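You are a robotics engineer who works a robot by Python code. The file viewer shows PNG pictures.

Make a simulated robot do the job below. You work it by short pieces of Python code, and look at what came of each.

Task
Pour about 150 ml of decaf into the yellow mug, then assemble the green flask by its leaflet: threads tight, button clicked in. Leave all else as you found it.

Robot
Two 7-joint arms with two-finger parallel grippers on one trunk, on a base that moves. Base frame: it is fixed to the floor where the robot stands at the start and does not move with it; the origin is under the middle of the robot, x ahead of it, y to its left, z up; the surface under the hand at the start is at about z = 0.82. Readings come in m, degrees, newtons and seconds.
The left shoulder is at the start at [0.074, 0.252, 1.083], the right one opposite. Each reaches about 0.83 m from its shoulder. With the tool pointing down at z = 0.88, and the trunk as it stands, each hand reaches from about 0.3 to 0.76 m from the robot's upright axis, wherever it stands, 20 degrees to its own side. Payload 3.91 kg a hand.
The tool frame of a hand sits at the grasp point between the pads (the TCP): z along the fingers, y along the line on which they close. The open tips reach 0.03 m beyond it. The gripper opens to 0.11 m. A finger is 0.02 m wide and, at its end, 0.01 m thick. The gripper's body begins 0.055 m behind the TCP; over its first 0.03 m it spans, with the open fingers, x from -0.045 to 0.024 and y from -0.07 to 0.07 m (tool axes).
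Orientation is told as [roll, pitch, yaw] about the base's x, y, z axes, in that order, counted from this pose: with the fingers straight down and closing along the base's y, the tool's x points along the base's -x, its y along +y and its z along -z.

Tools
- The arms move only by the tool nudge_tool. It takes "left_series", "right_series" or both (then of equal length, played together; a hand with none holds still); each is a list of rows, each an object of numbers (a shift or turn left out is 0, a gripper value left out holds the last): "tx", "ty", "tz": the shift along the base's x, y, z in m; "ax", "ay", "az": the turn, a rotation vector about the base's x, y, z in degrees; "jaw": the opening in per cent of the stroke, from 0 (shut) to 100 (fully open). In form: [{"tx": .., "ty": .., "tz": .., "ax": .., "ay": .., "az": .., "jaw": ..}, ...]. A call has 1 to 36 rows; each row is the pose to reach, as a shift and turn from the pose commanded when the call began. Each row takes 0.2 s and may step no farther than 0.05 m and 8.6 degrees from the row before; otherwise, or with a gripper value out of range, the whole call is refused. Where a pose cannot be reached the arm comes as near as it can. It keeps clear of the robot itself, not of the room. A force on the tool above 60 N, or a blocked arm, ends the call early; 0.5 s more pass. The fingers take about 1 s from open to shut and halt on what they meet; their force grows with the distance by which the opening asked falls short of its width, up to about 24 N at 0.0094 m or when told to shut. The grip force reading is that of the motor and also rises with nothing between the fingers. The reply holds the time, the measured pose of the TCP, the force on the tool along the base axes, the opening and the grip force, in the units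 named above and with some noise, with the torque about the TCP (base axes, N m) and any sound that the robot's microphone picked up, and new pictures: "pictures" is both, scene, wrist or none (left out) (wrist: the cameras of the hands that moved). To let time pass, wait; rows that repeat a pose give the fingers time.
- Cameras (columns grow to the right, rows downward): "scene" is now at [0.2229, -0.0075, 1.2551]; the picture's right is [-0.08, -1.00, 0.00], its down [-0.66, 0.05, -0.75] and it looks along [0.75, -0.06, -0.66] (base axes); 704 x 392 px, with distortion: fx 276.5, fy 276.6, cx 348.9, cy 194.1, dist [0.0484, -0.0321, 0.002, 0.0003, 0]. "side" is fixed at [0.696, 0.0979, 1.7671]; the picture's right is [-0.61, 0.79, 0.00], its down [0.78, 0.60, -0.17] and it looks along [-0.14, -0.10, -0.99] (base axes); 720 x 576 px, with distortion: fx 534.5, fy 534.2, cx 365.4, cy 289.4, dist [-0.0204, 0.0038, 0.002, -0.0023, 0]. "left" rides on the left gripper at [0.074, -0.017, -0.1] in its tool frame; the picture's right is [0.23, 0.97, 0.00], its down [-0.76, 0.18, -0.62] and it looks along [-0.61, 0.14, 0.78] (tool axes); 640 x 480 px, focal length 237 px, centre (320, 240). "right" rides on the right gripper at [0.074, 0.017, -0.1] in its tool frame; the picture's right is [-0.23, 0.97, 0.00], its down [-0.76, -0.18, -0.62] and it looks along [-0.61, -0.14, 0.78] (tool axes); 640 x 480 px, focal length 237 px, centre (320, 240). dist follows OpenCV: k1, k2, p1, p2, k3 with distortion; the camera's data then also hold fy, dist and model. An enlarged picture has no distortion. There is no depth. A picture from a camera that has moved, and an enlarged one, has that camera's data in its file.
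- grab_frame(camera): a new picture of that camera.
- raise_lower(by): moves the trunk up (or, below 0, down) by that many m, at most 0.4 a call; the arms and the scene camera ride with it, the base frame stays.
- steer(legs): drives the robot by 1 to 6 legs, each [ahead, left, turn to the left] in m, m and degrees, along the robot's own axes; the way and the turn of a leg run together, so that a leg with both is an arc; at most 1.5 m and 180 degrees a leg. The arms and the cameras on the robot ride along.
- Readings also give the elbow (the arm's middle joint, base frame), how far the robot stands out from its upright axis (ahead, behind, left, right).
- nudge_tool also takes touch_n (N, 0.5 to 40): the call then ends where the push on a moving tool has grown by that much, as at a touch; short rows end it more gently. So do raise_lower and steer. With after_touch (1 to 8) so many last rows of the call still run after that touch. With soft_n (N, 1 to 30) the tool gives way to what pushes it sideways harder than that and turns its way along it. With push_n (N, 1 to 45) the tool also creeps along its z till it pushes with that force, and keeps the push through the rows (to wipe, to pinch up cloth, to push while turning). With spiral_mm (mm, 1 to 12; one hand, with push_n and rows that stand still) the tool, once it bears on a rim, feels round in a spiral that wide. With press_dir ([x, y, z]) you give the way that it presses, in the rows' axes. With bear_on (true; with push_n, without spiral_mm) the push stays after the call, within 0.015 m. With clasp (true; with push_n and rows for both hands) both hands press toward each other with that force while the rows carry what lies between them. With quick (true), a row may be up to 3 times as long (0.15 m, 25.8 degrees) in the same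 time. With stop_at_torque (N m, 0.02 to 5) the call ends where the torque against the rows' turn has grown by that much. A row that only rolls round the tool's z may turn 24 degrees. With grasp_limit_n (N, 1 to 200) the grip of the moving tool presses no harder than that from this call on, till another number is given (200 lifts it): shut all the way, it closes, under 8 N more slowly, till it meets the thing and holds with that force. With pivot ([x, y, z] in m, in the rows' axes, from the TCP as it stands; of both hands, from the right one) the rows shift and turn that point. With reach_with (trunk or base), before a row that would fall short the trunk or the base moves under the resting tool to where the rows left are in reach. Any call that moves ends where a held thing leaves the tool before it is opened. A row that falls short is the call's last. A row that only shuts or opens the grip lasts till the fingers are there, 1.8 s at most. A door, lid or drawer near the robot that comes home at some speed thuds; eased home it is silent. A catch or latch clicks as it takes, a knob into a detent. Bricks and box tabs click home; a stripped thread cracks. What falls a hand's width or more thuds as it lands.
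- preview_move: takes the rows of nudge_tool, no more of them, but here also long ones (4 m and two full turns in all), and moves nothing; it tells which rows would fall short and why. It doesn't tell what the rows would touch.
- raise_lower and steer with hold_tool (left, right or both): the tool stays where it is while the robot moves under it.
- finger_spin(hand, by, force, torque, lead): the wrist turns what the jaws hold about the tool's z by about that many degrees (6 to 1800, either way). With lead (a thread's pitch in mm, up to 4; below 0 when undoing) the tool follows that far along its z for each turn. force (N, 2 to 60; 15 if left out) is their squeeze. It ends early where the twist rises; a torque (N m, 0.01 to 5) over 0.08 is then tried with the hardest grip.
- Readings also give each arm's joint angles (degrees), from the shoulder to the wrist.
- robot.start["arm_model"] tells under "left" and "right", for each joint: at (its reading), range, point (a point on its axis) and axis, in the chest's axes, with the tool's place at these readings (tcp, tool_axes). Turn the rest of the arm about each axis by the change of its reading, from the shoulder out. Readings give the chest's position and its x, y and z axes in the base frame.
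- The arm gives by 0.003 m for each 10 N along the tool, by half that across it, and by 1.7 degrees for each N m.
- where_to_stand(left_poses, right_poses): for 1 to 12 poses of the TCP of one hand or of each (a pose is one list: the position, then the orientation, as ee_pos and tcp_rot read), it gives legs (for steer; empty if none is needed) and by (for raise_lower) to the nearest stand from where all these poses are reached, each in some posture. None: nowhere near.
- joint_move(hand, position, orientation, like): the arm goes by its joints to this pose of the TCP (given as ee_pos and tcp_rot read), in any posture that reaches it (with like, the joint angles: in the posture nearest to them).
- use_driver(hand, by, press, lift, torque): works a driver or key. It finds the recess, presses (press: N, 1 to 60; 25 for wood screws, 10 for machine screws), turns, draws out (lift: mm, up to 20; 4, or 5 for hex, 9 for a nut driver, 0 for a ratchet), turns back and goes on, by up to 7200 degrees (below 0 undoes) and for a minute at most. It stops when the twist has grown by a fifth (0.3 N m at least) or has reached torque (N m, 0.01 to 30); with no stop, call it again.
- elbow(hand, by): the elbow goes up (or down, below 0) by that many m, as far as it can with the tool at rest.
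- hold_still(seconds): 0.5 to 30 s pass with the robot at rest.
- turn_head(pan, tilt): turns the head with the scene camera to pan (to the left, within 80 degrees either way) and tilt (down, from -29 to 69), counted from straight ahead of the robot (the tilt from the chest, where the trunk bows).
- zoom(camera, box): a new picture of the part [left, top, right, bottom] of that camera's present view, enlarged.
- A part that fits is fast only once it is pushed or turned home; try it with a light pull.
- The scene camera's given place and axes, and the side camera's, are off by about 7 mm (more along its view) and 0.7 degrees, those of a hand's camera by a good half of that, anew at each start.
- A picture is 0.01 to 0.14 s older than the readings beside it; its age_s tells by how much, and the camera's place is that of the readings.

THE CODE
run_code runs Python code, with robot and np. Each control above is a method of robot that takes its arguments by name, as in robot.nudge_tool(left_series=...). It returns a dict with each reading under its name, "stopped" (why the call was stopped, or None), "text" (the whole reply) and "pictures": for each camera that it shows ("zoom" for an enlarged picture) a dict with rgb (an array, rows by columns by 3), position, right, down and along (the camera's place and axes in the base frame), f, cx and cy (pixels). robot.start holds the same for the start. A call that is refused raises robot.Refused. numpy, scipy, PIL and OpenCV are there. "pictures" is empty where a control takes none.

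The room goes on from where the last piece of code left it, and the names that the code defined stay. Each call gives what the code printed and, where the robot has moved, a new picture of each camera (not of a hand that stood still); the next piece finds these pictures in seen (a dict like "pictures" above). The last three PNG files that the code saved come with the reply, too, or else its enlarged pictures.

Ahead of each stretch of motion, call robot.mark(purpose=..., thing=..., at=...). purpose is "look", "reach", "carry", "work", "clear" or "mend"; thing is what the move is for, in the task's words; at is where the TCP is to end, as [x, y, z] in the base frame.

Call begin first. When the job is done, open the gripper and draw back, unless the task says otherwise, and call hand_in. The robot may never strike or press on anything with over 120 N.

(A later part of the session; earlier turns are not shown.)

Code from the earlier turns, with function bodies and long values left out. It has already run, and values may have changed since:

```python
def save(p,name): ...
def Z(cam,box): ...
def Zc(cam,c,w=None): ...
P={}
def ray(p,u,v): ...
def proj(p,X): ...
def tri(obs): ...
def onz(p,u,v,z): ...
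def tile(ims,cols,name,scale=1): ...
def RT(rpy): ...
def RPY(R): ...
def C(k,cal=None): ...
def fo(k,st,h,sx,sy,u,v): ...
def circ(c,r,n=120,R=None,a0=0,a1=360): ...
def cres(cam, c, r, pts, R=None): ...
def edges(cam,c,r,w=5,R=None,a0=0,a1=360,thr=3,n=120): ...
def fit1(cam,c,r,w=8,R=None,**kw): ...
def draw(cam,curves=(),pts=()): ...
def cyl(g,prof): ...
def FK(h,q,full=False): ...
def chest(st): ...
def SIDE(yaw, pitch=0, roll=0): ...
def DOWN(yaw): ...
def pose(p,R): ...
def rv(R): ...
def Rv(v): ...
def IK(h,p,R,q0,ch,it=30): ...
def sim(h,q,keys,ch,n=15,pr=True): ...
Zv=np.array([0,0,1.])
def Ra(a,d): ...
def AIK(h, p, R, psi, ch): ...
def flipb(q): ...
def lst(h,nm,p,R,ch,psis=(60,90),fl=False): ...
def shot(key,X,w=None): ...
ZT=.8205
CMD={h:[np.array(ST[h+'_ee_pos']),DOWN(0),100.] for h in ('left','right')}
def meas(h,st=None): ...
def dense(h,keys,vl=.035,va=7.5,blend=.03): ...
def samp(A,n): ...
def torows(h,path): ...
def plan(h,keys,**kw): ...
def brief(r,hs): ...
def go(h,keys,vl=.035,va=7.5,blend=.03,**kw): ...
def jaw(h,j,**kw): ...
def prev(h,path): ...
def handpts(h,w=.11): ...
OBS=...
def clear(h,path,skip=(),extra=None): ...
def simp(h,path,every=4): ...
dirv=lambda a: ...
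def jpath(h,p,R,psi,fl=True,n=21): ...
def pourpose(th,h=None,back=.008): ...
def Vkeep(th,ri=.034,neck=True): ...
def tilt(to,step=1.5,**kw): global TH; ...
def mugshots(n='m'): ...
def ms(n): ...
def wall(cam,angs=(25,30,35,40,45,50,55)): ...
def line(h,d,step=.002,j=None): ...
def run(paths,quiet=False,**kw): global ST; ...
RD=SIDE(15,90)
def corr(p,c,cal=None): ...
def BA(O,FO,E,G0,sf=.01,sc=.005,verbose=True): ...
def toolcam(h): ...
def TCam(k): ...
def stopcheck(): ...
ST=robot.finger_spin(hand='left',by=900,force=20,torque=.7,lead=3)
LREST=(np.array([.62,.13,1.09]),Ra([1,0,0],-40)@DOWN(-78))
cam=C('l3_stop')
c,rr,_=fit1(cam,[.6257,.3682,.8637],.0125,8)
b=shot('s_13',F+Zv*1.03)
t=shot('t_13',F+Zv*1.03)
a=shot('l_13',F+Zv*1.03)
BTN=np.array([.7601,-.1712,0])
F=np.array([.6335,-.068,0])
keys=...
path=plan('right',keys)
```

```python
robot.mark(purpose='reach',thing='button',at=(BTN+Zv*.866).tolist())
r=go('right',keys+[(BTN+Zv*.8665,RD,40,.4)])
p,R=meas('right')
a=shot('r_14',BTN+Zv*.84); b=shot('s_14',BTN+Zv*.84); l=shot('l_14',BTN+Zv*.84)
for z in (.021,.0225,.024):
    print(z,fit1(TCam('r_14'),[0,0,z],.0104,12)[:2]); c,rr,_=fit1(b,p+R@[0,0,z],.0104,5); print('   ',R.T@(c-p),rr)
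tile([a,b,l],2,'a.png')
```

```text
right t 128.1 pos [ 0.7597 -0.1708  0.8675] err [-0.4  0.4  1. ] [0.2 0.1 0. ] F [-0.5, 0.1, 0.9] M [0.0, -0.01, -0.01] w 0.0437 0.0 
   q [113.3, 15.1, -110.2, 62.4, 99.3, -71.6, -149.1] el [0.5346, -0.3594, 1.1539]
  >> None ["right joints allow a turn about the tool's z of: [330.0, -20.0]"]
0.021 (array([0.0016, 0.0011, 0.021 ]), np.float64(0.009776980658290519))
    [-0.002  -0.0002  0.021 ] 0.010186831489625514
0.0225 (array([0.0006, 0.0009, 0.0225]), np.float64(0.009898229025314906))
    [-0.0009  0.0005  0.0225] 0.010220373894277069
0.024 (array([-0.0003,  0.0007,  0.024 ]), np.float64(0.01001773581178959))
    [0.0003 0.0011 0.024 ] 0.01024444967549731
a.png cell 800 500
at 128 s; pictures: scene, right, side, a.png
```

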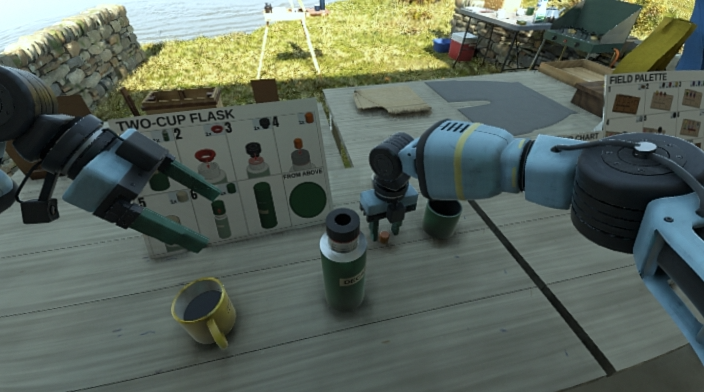

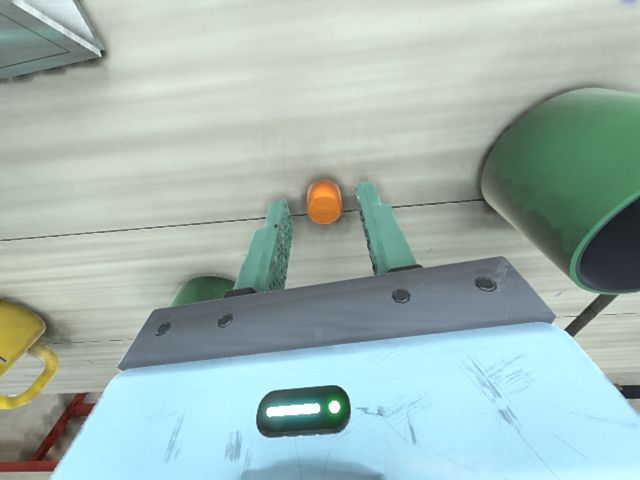

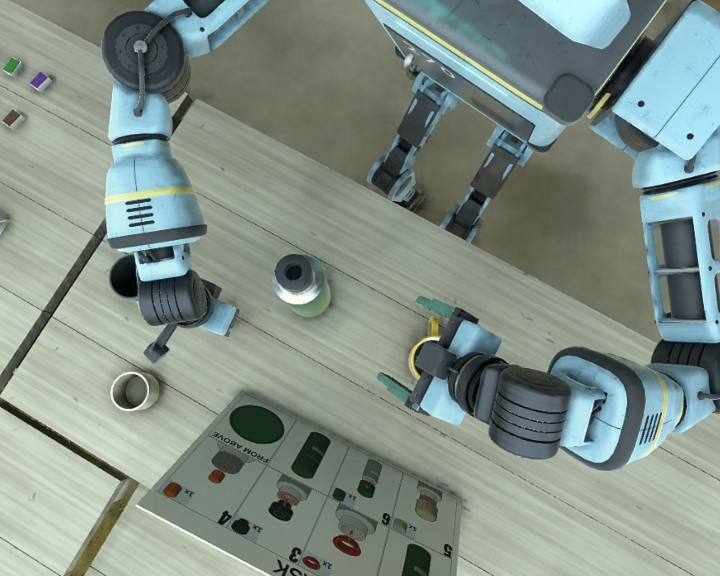

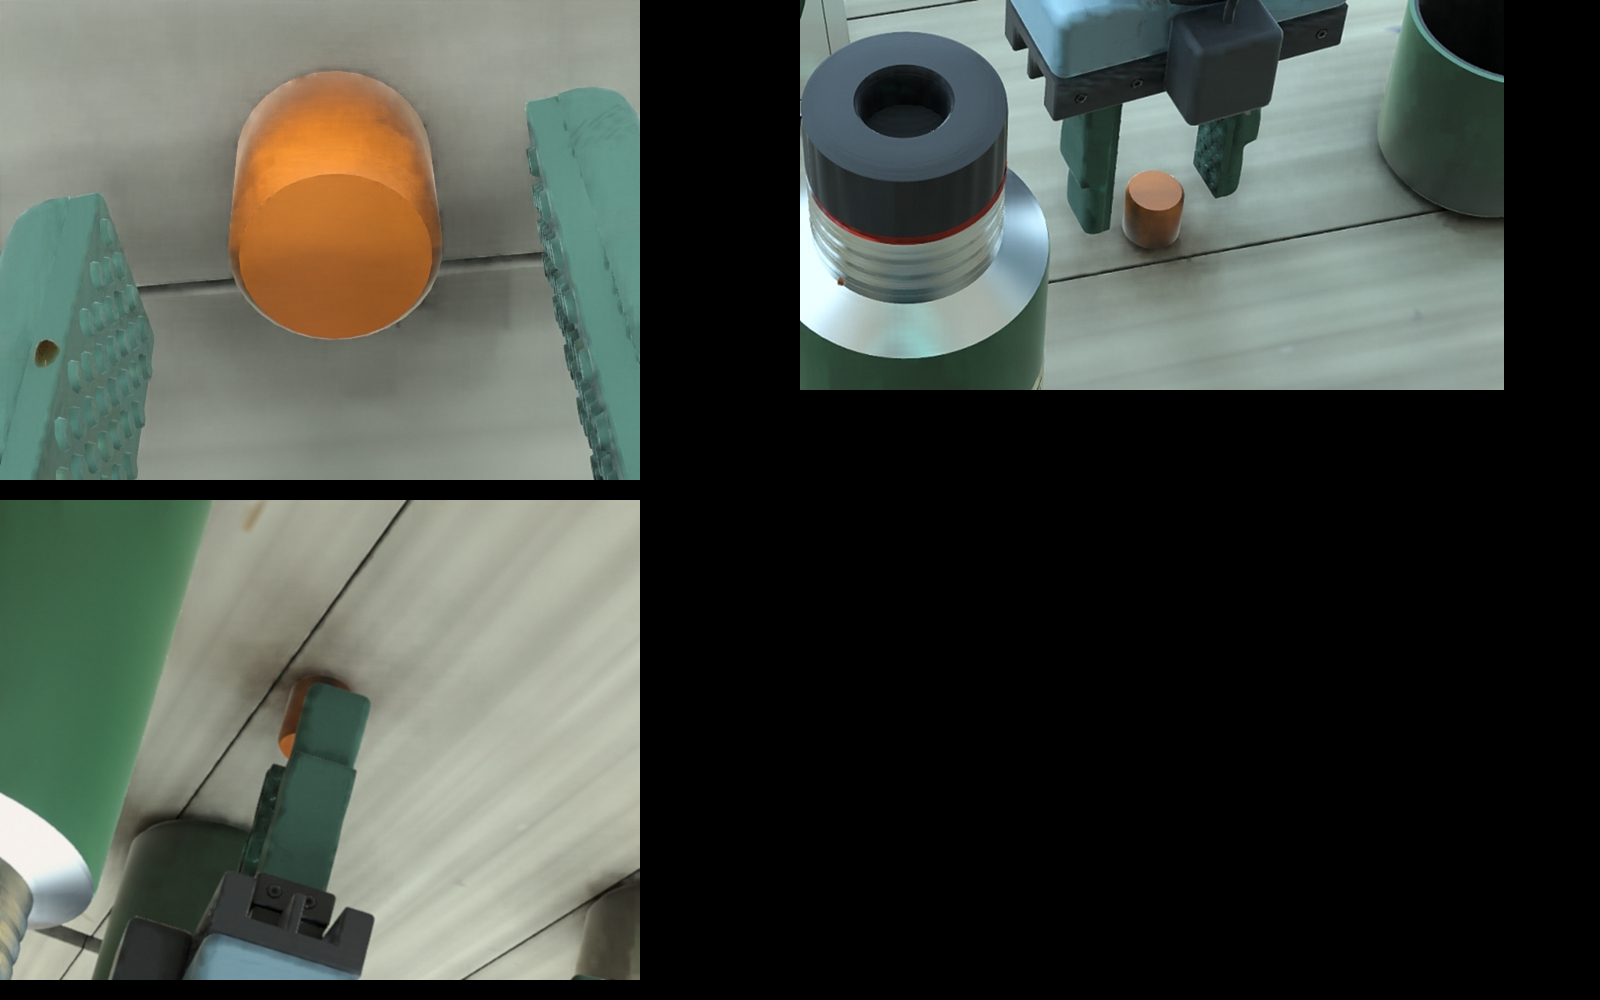

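```python
r=jaw('right',0)
b=shot('s_15',F+Zv*1.03); t=shot('t_15',F+Zv*1.03)
for z in (1.035,1.036):
    print(fit1(b,F+Zv*z,.0126,6)[:2],fit1(t,F+Zv*z,.026,4)[:2])
OBS.pop('btn')
tgt=F+Zv*1.087
keys=[(BTN+Zv*.95,RD),(F+[.05,-.045,1.10],RD),(tgt+Zv*.014,RD),(tgt,RD,None,.4)]
path=plan('right',keys); clear('right',[(p,R,20) for p,R,j in path[1:]],extra=circ([0,0,.046],.011,20))
robot.mark(purpose='carry',thing='button',at=(F+Zv*1.07).tolist())
r=run({'right':path})
def btncheck():
    p,R=meas('right')
    a=shot('r_16',p+R@[0,0,.04]); b=shot('s_16',F+Zv*1.04); l=shot('l_16',F+Zv*1.04)
    c,rr,_=fit1(TCam('r_16'),[0,0,.0235],.010,12); print('in hand',c,rr)
    c1,rr,_=fit1(b,p+R@c,.0102,6); print('scene button top',c1,rr)
    tile([a,b,l['rgb'][::-1,::-1],draw(b,[circ(c1,.0102,30),circ(c1-Zv*.022,.011,30),circ(F+Zv*1.0355,.0126,40)])],2,'a.png')
btncheck()
```

```text
right t 128.9 pos [ 0.7597 -0.1709  0.8677] err [-0.4  0.3  1.2] [0.2 0.1 0. ] F [0.6, 0.4, -1.0] M [0.01, 0.0, -0.02] w 0.0215 23.9 
   q [113.3, 15.1, -110.2, 62.4, 99.2, -71.6, -149.1] el [0.5346, -0.3594, 1.1539]
  >> None ["right joints allow a turn about the tool's z of: [330.0, -20.0]"]
(array([ 0.6331, -0.0684,  1.035 ]), np.float64(0.012761362130519338)) (array([ 0.6325, -0.0684,  1.035 ]), np.float64(0.026036029181603422))
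(array([ 0.6321, -0.0684,  1.036 ]), np.float64(0.012720255391516366)) (array([ 0.6326, -0.0682,  1.036 ]), np.float64(0.025999277203878957))
{'table': (0.035, 0), 'flask': (0.05, 5), 'neck': (0.004, 11)}
right t 131.9 pos [ 0.6335 -0.0694  1.0878] err [ 0.  -1.4  0.8] [0.2 0.1 0. ] F [0.4, -1.2, 0.7] M [-0.01, 0.01, 0.02] w 0.0215 23.9 
   q [136.1, 14.0, -99.7, 88.8, 111.6, -86.6, -122.7] el [0.513, -0.3557, 1.2851]
  >> None ["right joints allow a turn about the tool's z of: [280.0, -50.0]"]
in hand [-0.001   0.0003  0.0235] 0.010049518155189275
scene button top [ 0.6314 -0.0693  1.0643] 0.01017354108568566
a.png cell 800 500
at 132 s; pictures: scene, right, side, a.png
```

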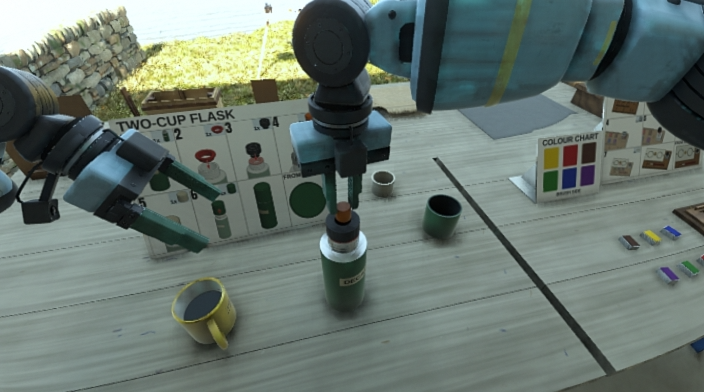

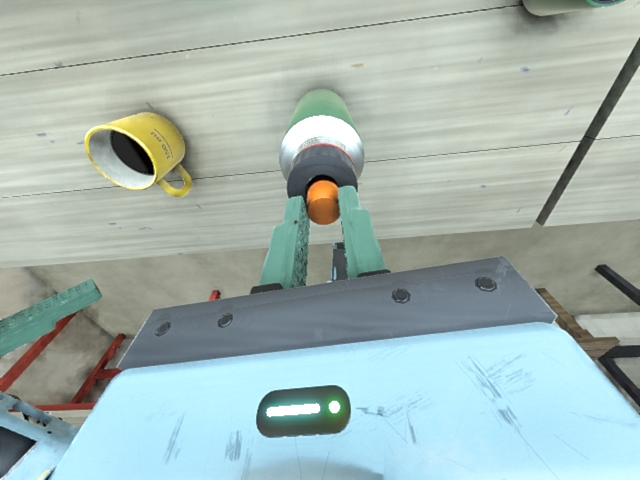

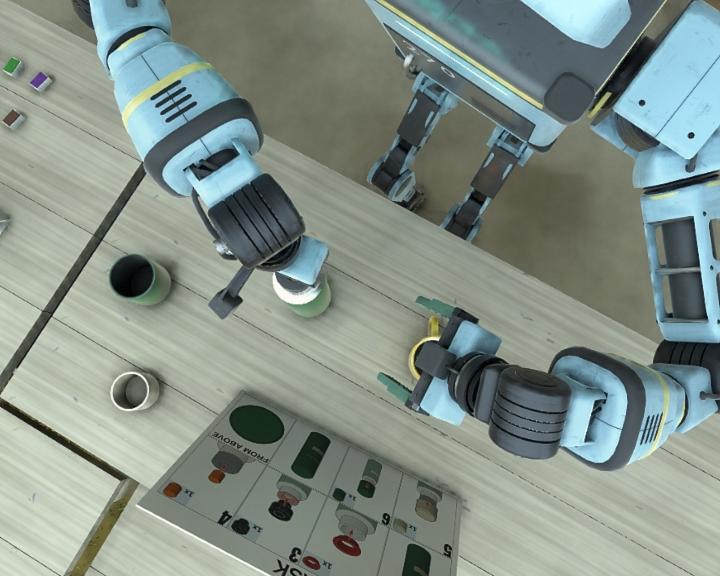

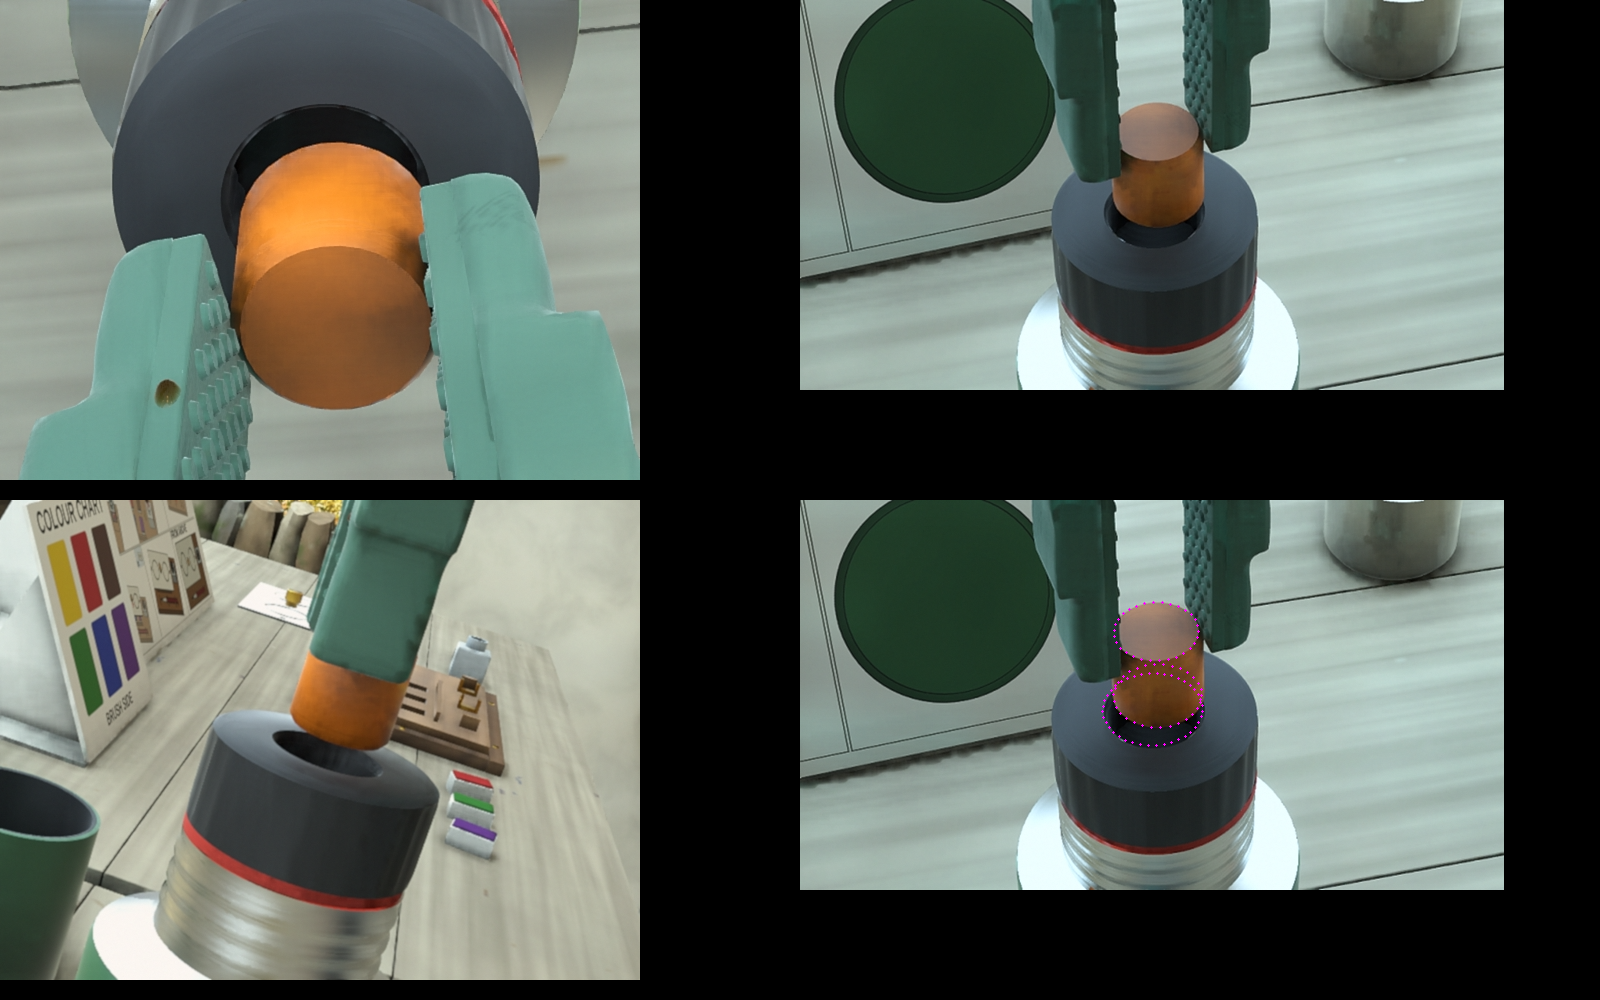

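```python
F=np.array([.6326,-.0684,0]); OBS['flask'][:2]=F[:2]; OBS['neck'][:2]=F[:2]
print(fit1(TCam('r_16'),[0,0,.0523],.0127,12,a0=-90,a1=70)[:2])
p0=CMD['right'][0]+[.0006,.0008,-.002]
r=run({'right':[(p0-Zv*.002*i,RD,None) for i in range(13)]},touch_n=4)
CMD['right'][0][:2]=p0[:2]
btncheck()
```

```text
(array([-0.0011, -0.0004,  0.0523]), np.float64(0.01261587691002185))
right t 134.7 pos [ 0.635  -0.0661  1.0689] err [1.1 1.3 0.1] [ 0.3  0.2 -0. ] F [-0.3, 0.0, -1.4] M [0.04, 0.05, -0.01] w 0.0215 24.1 
   q [134.1, 13.9, -100.2, 89.5, 109.8, -85.1, -122.0] el [0.5188, -0.3536, 1.2733]
  >> stopped in row 11 (right hand): the force on the tool changed by as much as was asked; the commanded pose now lies on the row's line, as far along as the tool got ["right joints allow a turn about the tool's z of: [300.0, -50.0]", 'heard: snap', "stopped in row 11 (right hand): the force on the tool changed by as much as was asked; the commanded pose now lies on the row's line, as far along as the tool got"]
in hand [-0.001   0.0003  0.0235] 0.010062760325586515
scene button top [ 0.6321 -0.0672  1.0454] 0.010224764319700853
a.png cell 800 500
at 135 s; pictures: scene, right, side, a.png
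```

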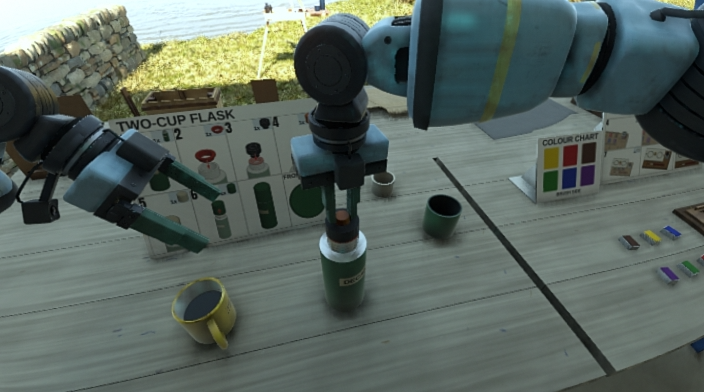

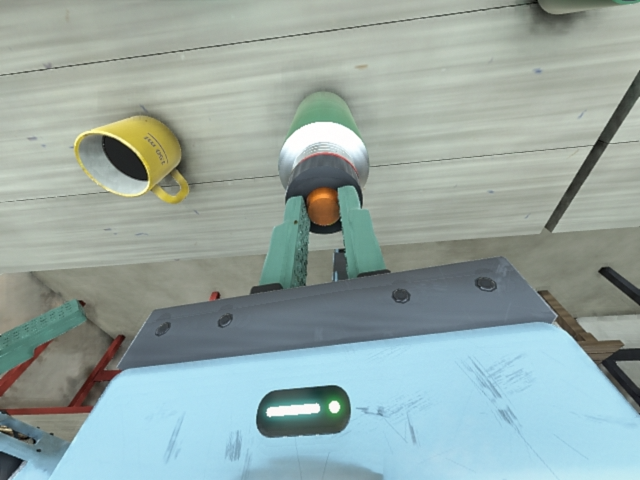

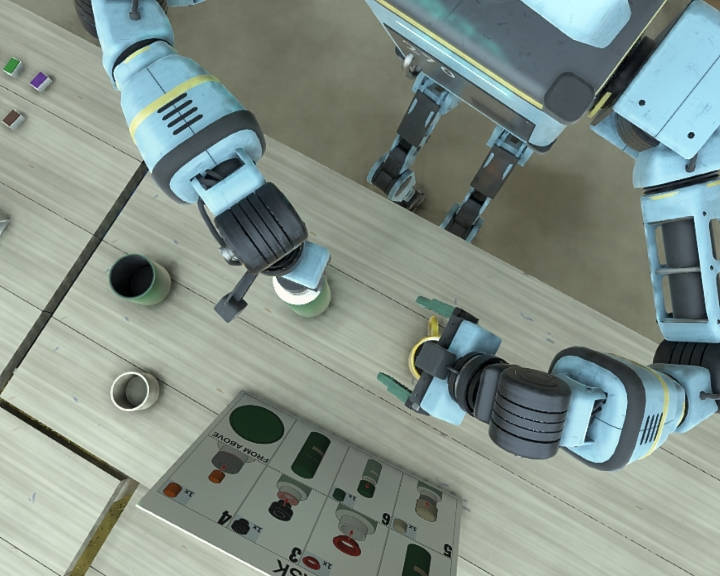

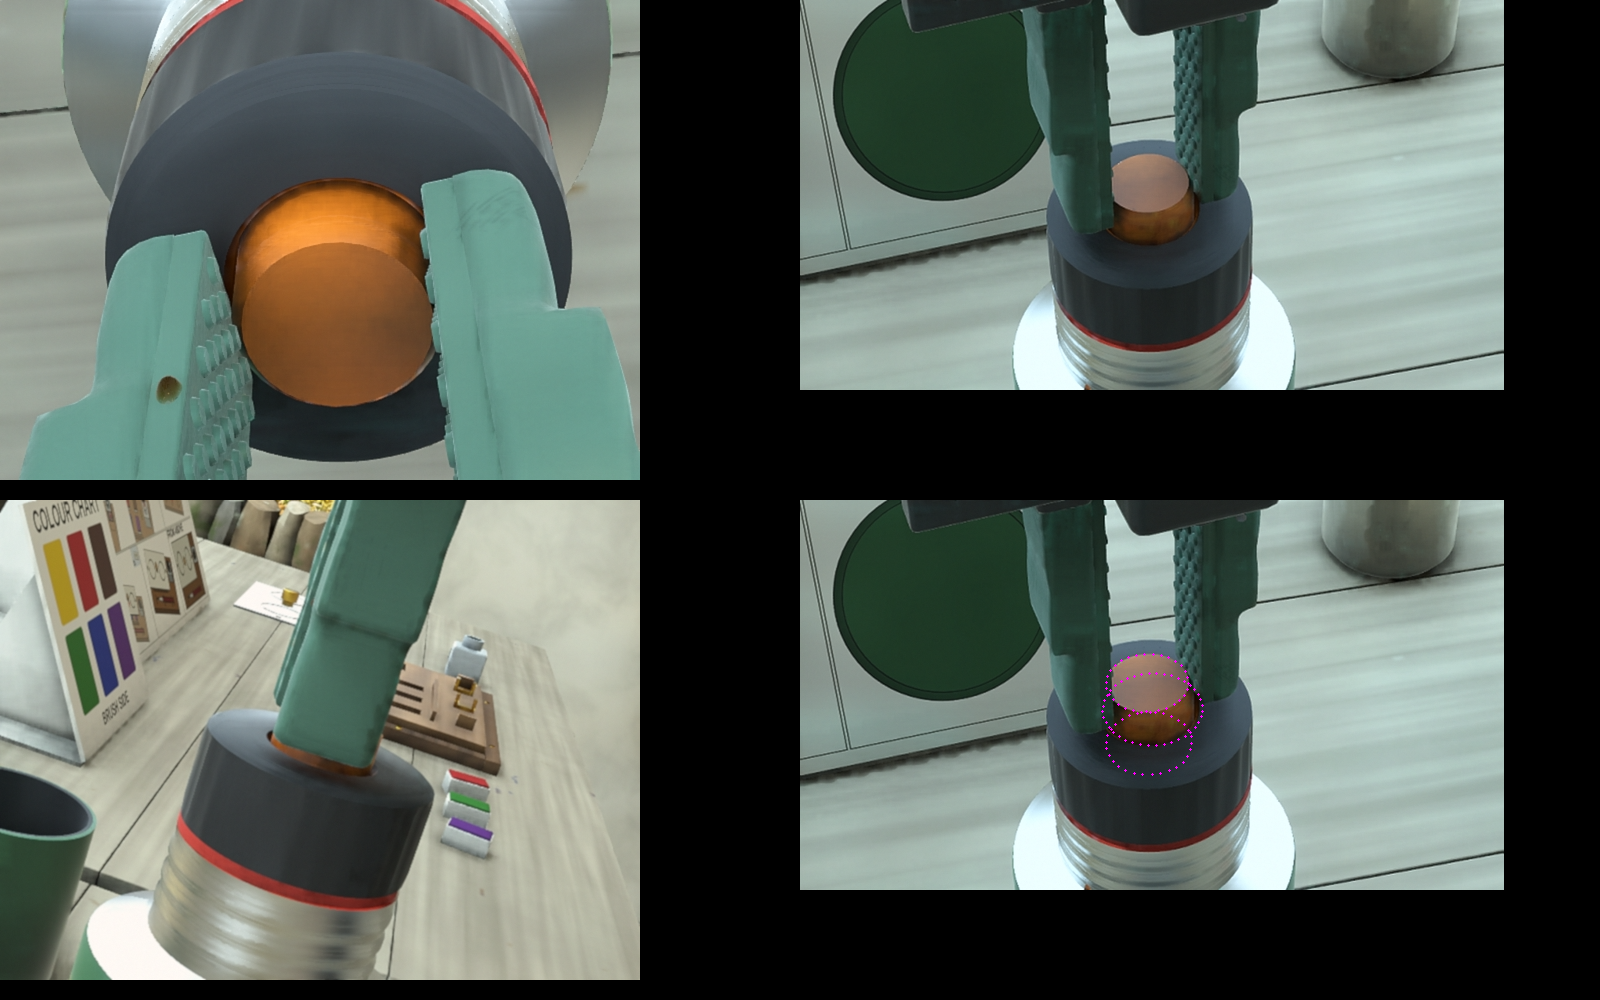

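```python
robot.mark(purpose='work',thing='button',at=(F+Zv*1.067).tolist())
r=run({'right':line('right',[0,0,-.012],.0015)},touch_n=16)
btncheck(); A1=P['l_16']['rgb'][::-1,::-1]; A2=P['r_16']
r=run({'right':line('right',[0,0,.002],.0005)},touch_n=2.5)
btncheck(); tile([A1,P['l_16']['rgb'][::-1,::-1],A2,P['r_16']],2,'a.png')
```

```text
right t 136.7 pos [ 0.6349 -0.0656  1.0689] err [0.8 1.6 0. ] [ 0.  -0.1  0. ] F [0.0, -1.7, 1.1] M [-0.03, -0.05, -0.01] w 0.0215 24.4 
   q [133.9, 13.8, -99.8, 89.4, 109.4, -85.5, -121.8] el [0.5172, -0.3495, 1.2739]
  >> stopped in row 8 (right hand): the force on the tool changed by as much as was asked; the commanded pose now lies on the row's line, as far along as the tool got ["right joints allow a turn about the tool's z of: [300.0, -50.0]", "stopped in row 8 (right hand): the force on the tool changed by as much as was asked; the commanded pose now lies on the row's line, as far along as the tool got"]
in hand [-0.0012  0.0003  0.0235] 0.010126533899240989
scene button top [ 0.6321 -0.0669  1.0454] 0.010228722119435613
a.png cell 800 500
right t 138.0 pos [ 0.6353 -0.0661  1.0688] err [1.2 1.1 0. ] [ 0.  -0.1  0. ] F [0.2, 0.0, -0.6] M [0.0, -0.01, -0.02] w 0.0215 23.8 
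   q [133.8, 13.9, -99.8, 89.4, 109.4, -85.5, -121.9] el [0.5196, -0.353, 1.2706]
  >> stopped in row 4 (right hand): the force on the tool changed by as much as was asked; the commanded pose now lies on the row's line, as far along as the tool got ["right joints allow a turn about the tool's z of: [300.0, -50.0]", "stopped in row 4 (right hand): the force on the tool changed by as much as was asked; the commanded pose now lies on the row's line, as far along as the tool got"]
in hand [-0.0012  0.0003  0.0235] 0.01010257691405993
scene button top [ 0.6325 -0.0674  1.0453] 0.010215904286300582
a.png cell 800 500
a.png cell 700 500
at 138 s; pictures: scene, side, a.png
```

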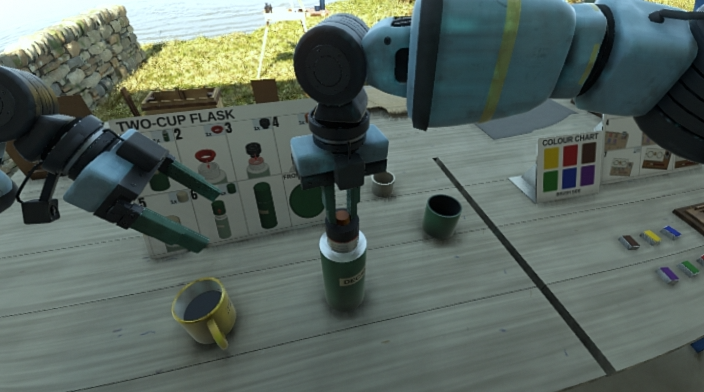

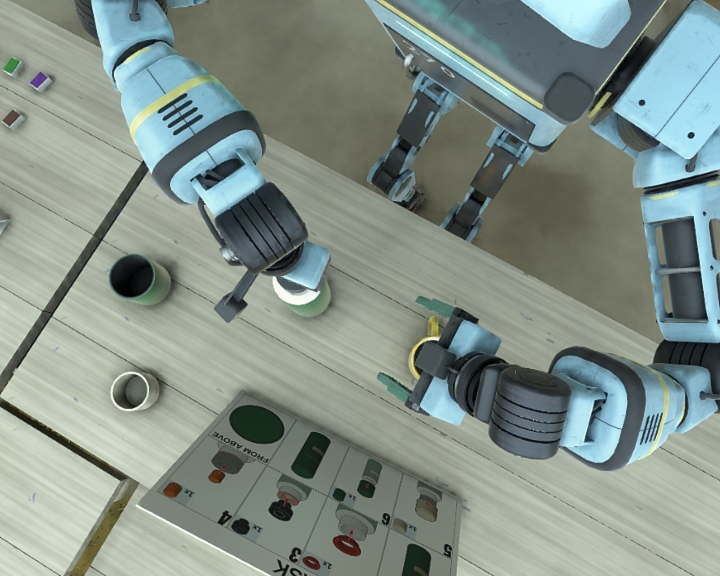

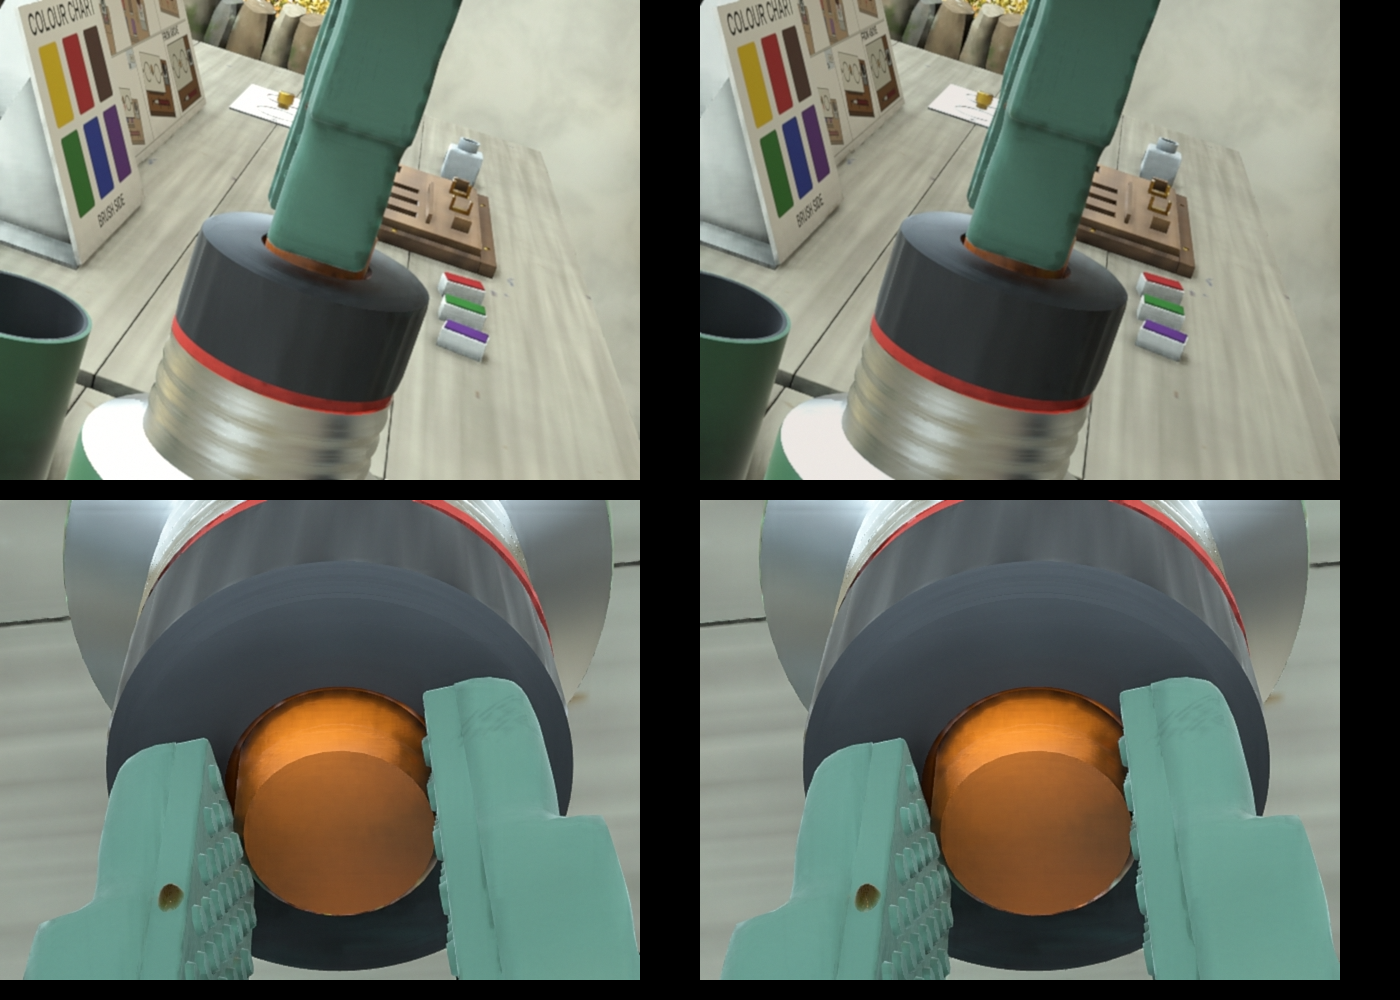

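```python
OBS['neck'][3]=1.036; OBS['knob']=[F[0],F[1],.012,1.046]
def armclear(h,path,q=None,every=3,skip=()):
    q=np.array(ST[h+'_joint angles']) if q is None else q; ch=chest(ST); best={}
    for i,(p,R,j) in enumerate(path):
        q,e,el=IK(h,p,R,q,ch); W=np.array(p)-.19*R[:,2]
        s=np.linspace(0,1,21); X=W+np.outer(s,el-W); rad=np.interp(s,[0,.15,.25,.55,.7,1],[.055,.055,.07,.065,.055,.065])
        D={'table':(X[:,2]-rad-ZT).min()}
        for k,(x,y,r,z) in OBS.items():
            if k in skip: continue
            a=np.maximum(np.hypot(X[:,0]-x,X[:,1]-y)-r,0);b=np.maximum(X[:,2]-z,0); D[k]=(np.hypot(a,b)-rad).min()
        for k,d in D.items():
            if k not in best or d<best[k][0]: best[k]=(round(float(d),3),i)
        if i%every==0 or i==len(path)-1 or e>.002: print(i,np.round(q),np.round(el,2),round(e,3))
    print('arm',{k:v for k,v in best.items() if v[0]<.08}); return q
INC=np.array([.9415,-.1982,0]); YI=0; PI=20; DI=.012
RI=SIDE(YI,PI); gI=INC+Zv*(ZT+.0325); pI=gI-DI*RI[:,2]
CMD['right'][2]=40
keys=[(CMD['right'][0]+[.003,-.003,.025],RD,50),([.76,-.18,1.05],SIDE(8,58),75),(pI-.045*RI[:,2]+Zv*.02,RI,90)]
path=plan('right',keys+[(pI,RI,90)]); clear('right',path); q=armclear('right',path)
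sv=CMD['right']; CMD['right']=[pI,RI,57]
YF=38; RF=SIDE(YF,-PI,180); pF=F+Zv*1.018-DI*RF[:,2]
keys2=[(pI+[-.015,0,.06],RI),([.80,-.17,1.03],SIDE(15,0,90)),(pF+[.03,-.03,.075],SIDE(YF-4,-PI+2,165)),(pF+Zv*.065,RF),(pF,RF)]
def cuppts(R,D,r,lo,hi):
    up=R.T@Zv; M=R.T
    return np.vstack([circ(np.array([0,0,D])+up*z,r,20,M) for z in (lo,hi)])
path2=plan('right',keys2); clear('right',path2,skip=['in']); clear('right',path2[1:-4],skip=['in'],extra=cuppts(RI,DI,.032,-.032,.018)); armclear('right',path2,q,skip=['in'])
CMD['right']=sv; CMD['right'][2]=0
```

```text
{'table': (0.011, 14), 'flask': (0.043, 11), 'out': (0.005, 12), 'in': (0.016, 13), 'neck': (0.012, 0), 'knob': (0.011, 0)}
0 [ 135.   14.  -99.   89.  110.  -86. -122.] [ 0.52 -0.35  1.28] 0.0
3 [ 135.   23. -103.   94.   96.  -77. -122.] [ 0.5  -0.4   1.27] 0.0
6 [ 132.   31. -109.   97.   72.  -61. -114.] [ 0.49 -0.45  1.25] 0.0
9 [ 119.   28. -114.   90.   35.  -52.  -91.] [ 0.51 -0.43  1.18] 0.0
12 [ 103.   19. -112.   66.    2.  -45.  -71.] [ 0.52 -0.38  1.09] 0.0
14 [  99.   12. -112.   50.   -0.  -36.  -69.] [ 0.52 -0.35  1.07] 0.0
arm {'table': (0.047, 14), 'flask': (0.054, 11), 'out': (0.03, 14), 'neck': (0.061, 10), 'knob': (0.074, 9)}
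{'table': (0.021, 0), 'flask': (0.012, 30), 'out': (0.012, 0), 'neck': (0.0, 21), 'knob': (0.008, 24)}
{'table': (0.038, 0), 'flask': (0.017, 25), 'out': (0.015, 0), 'neck': (0.0, 20), 'knob': (0.008, 23)}
0 [ 100.   14. -112.   53.    1.  -38.  -70.] [ 0.52 -0.35  1.07] 0.0
3 [ 106.   23. -108.   72.    4.  -44.  -67.] [ 0.52 -0.4   1.11] 0.0
6 [102.  30. -98.  83.  -2. -44. -51.] [ 0.5  -0.44  1.1 ] 0.0
9 [ 95.  35. -88.  92.  -9. -44. -34.] [ 0.48 -0.47  1.07] 0.0
12 [ 87.  37. -78. 100. -17. -46. -16.] [ 0.46 -0.48  1.04] 0.0
15 [ 79.  38. -69. 108. -21. -46.  -1.] [ 0.44 -0.48  1.01] 0.0
18 [ 72.  39. -62. 115. -21. -41.  14.] [ 0.42 -0.49  0.99] 0.0
21 [ 63.  37. -53. 121. -23. -35.  28.] [ 0.4  -0.48  0.96] 0.0
24 [ 52.  31. -45. 126. -27. -29.  41.] [ 0.36 -0.45  0.91] 0.0
27 [ 42.  23. -42. 127. -27. -22.  50.] [ 0.33 -0.41  0.87] 0.0
30 [ 31.  17. -36. 121. -35.  -8.  52.] [ 0.27 -0.38  0.85] 0.0
arm {'table': (-0.039, 30), 'flask': (0.068, 13), 'out': (0.034, 0), 'neck': (0.072, 14)}
at 138 s; pictures: none, as the robot has not moved
```

```python
YI=-9; RI=SIDE(YI,PI); pI=gI-DI*RI[:,2]
CMD['right'][2]=40
keys=[(CMD['right'][0]+[.003,-.003,.025],RD,50),([.77,-.16,1.05],SIDE(3,58),75),(pI-.04*RI[:,2]+Zv*.03,RI,88)]
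path=plan('right',keys+[(pI,RI,88)]); clear('right',path); q=armclear('right',path)
sv=CMD['right']; CMD['right']=[pI,RI,57]
path2=plan('right',[(pI+[-.01,0,.05],RI),(pI+[-.04,0,.13],SIDE(YI,12,10))]); clear('right',path2,skip=['in']); q=armclear('right',path2,q,skip=['in'])
def jp(h,q0,q1,j,n=21):
    ch=chest(ST); out=[]
    for s in np.linspace(0,1,n):
        T,RR=FK(h,q0+(q1-q0)*s); out.append((ch[0]+ch[1]@T,ch[1]@RR,j))
    return out
for YF in (30,40):
    RF=SIDE(YF,-PI,180); pF=F+Zv*1.018-DI*RF[:,2]
    q1=flipb(AIK('right',pF+Zv*.09,RF,85,chest(ST))[0]); print(np.round(q1))
    path3=jp('right',q,q1,57); print(np.round([p for p,_,_ in path3[::4]],3)); clear('right',path3,skip=['in'],extra=cuppts(RI,DI,.032,-.032,.018))
    armclear('right',[(pF+Zv*z,RF,57) for z in (.09,.06,.03,0)],q1)
CMD['right']=sv; CMD['right'][2]=0
```

```text
{'table': (0.011, 14), 'flask': (0.023, 11), 'out': (0.027, 12), 'in': (0.015, 13), 'neck': (0.011, 0), 'knob': (0.011, 0)}
0 [ 135.   14.  -99.   89.  110.  -86. -122.] [ 0.52 -0.35  1.28] 0.0
3 [ 135.   21. -103.   92.   96.  -77. -120.] [ 0.51 -0.39  1.28] 0.0
6 [ 132.   25. -111.   93.   73.  -63. -108.] [ 0.51 -0.42  1.25] 0.0
9 [ 122.   21. -118.   86.   38.  -57.  -83.] [ 0.52 -0.4   1.2 ] 0.0
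12 [ 106.   12. -120.   61.   12.  -52.  -65.] [ 0.53 -0.34  1.11] 0.0
14 [ 101.    6. -121.   45.   11.  -44.  -65.] [ 0.53 -0.31  1.08] 0.0
arm {'table': (0.047, 14), 'flask': (0.03, 11), 'out': (0.051, 14), 'neck': (0.035, 10), 'knob': (0.048, 9)}
{'table': (0.02, 0), 'flask': (0.029, 4), 'out': (0.027, 0), 'neck': (0.037, 5), 'knob': (0.051, 5)}
0 [ 102.    7. -120.   48.   11.  -45.  -66.] [ 0.53 -0.32  1.08] 0.0
3 [ 112.   16. -118.   71.   10.  -58.  -61.] [ 0.53 -0.37  1.14] 0.0
5 [ 114.   19. -116.   78.    8.  -63.  -58.] [ 0.53 -0.39  1.15] 0.0
arm {'table': (0.056, 0), 'flask': (0.04, 5), 'out': (0.055, 0), 'neck': (0.043, 5), 'knob': (0.057, 5)}
[ 95.  35. -97. 131. -46. -70. 102.]
[[ 0.89  -0.196  0.987]
 [ 0.848 -0.154  0.979]
 [ 0.799 -0.116  0.989]
 [ 0.744 -0.088  1.015]
 [ 0.685 -0.073  1.055]
 [ 0.623 -0.074  1.104]]
{'flask': (-0.03, 12), 'neck': (-0.025, 15), 'knob': (-0.011, 15)}
0 [ 95.  35. -97. 131. -46. -70. 102.] [ 0.48 -0.47  1.07] 0.0
3 [  86.   34. -103.  121.  -61.  -70.  110.] [ 0.46 -0.46  1.02] 0.0
arm {'table': (0.073, 3)}
[ 94.  41. -95. 130. -51. -55. 110.]
[[ 0.89  -0.196  0.987]
 [ 0.851 -0.156  0.979]
 [ 0.804 -0.12   0.989]
 [ 0.75  -0.093  1.016]
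 [ 0.69  -0.077  1.056]
 [ 0.624 -0.076  1.104]]
{'flask': (-0.02, 12), 'neck': (-0.024, 15), 'knob': (-0.01, 15)}
0 [ 94.  41. -95. 130. -51. -55. 110.] [ 0.46 -0.5   1.07] 0.0
3 [ 84.  39. -99. 120. -68. -55. 120.] [ 0.44 -0.49  1.02] 0.0
arm {'table': (0.073, 3)}
at 138 s; pictures: none, as the robot has not moved
```

```python
robot.mark(purpose='clear',thing='button',at=(CMD['right'][0]+Zv*.025).tolist())
jaw('right',40,quiet=True)
YI=-7; RI=SIDE(YI,PI); pI=gI-DI*RI[:,2]
keys=[(CMD['right'][0]+[.003,-.003,.025],RD,50),([.78,-.17,1.05],SIDE(3,60),75),(pI-.035*RI[:,2]+Zv*.035,SIDE(YI,23),88),(pI,RI,88,.5)]
path=plan('right',keys); clear('right',path); q=armclear('right',path,every=20)
robot.mark(purpose='reach',thing='inner cup',at=pI.tolist())
r=run({'right':path})
p,R=meas('right')
a=shot('r_17',INC+Zv*.86,220); b=shot('s_17',INC+Zv*.86); t=shot('t_17',INC+Zv*.86)
c,rr,_=fit1(t,INC+Zv*.8705,.0289,6); print(c,rr,R.T@(c-p))
for dz in (-.002,0,.002): print(fit1(TCam('r_17'),R.T@(c+Zv*dz-p),.0289,10,R=R.T)[:2])
tile([a,b,t],2,'a.png')
b=shot('s_18',F+Zv*1.03); t=shot('t_18',F+Zv*1.03)
print(fit1(b,F+Zv*1.045,.0102,6)[:2],fit1(t,F+Zv*1.045,.0102,5)[:2],fit1(t,F+Zv*1.0355,.026,6)[:2])
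```

```text
{'table': (0.011, 16), 'flask': (0.032, 11), 'out': (0.023, 14), 'in': (0.015, 14), 'neck': (0.011, 0), 'knob': (0.011, 0)}
0 [ 134.   14.  -99.   89.  110.  -86. -122.] [ 0.52 -0.35  1.28] 0.0
16 [ 101.    8. -119.   46.    8.  -43.  -65.] [ 0.53 -0.32  1.08] 0.0
arm {'table': (0.047, 16), 'flask': (0.043, 11), 'out': (0.047, 16), 'neck': (0.049, 10), 'knob': (0.061, 10)}
right t 142.5 pos [ 0.9305 -0.1954  0.8561] err [ 0.2  1.4 -1. ] [-0.1 -0.1  0.3] F [-0.8, 0.2, 0.6] M [-0.03, 0.0, 0.02] w 0.0952 0.1 
   q [99.9, 8.0, -116.7, 46.5, 6.8, -42.5, -66.7] el [0.5253, -0.3207, 1.0714]
  >> None ["right joints allow a turn about the tool's z of: [320.0, -120.0]"]
[ 0.9418 -0.1991  0.8705] 0.028969189482183903 [0.0175 0.0023 0.0061]
(array([0.0158, 0.0016, 0.0072]), np.float64(0.028910679122006736))
(array([0.0171, 0.0019, 0.0049]), np.float64(0.028302134826587663))
(array([0.019 , 0.0026, 0.0042]), np.float64(0.02926520279065503))
a.png cell 800 600
(array([ 0.6325, -0.0685,  1.045 ]), np.float64(0.0102538553432778)) (array([ 0.6326, -0.0687,  1.045 ]), np.float64(0.010197227486312499)) (array([ 0.6327, -0.0685,  1.0355]), np.float64(0.026014272455614492))
at 143 s; pictures: scene, right, side, a.png
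```

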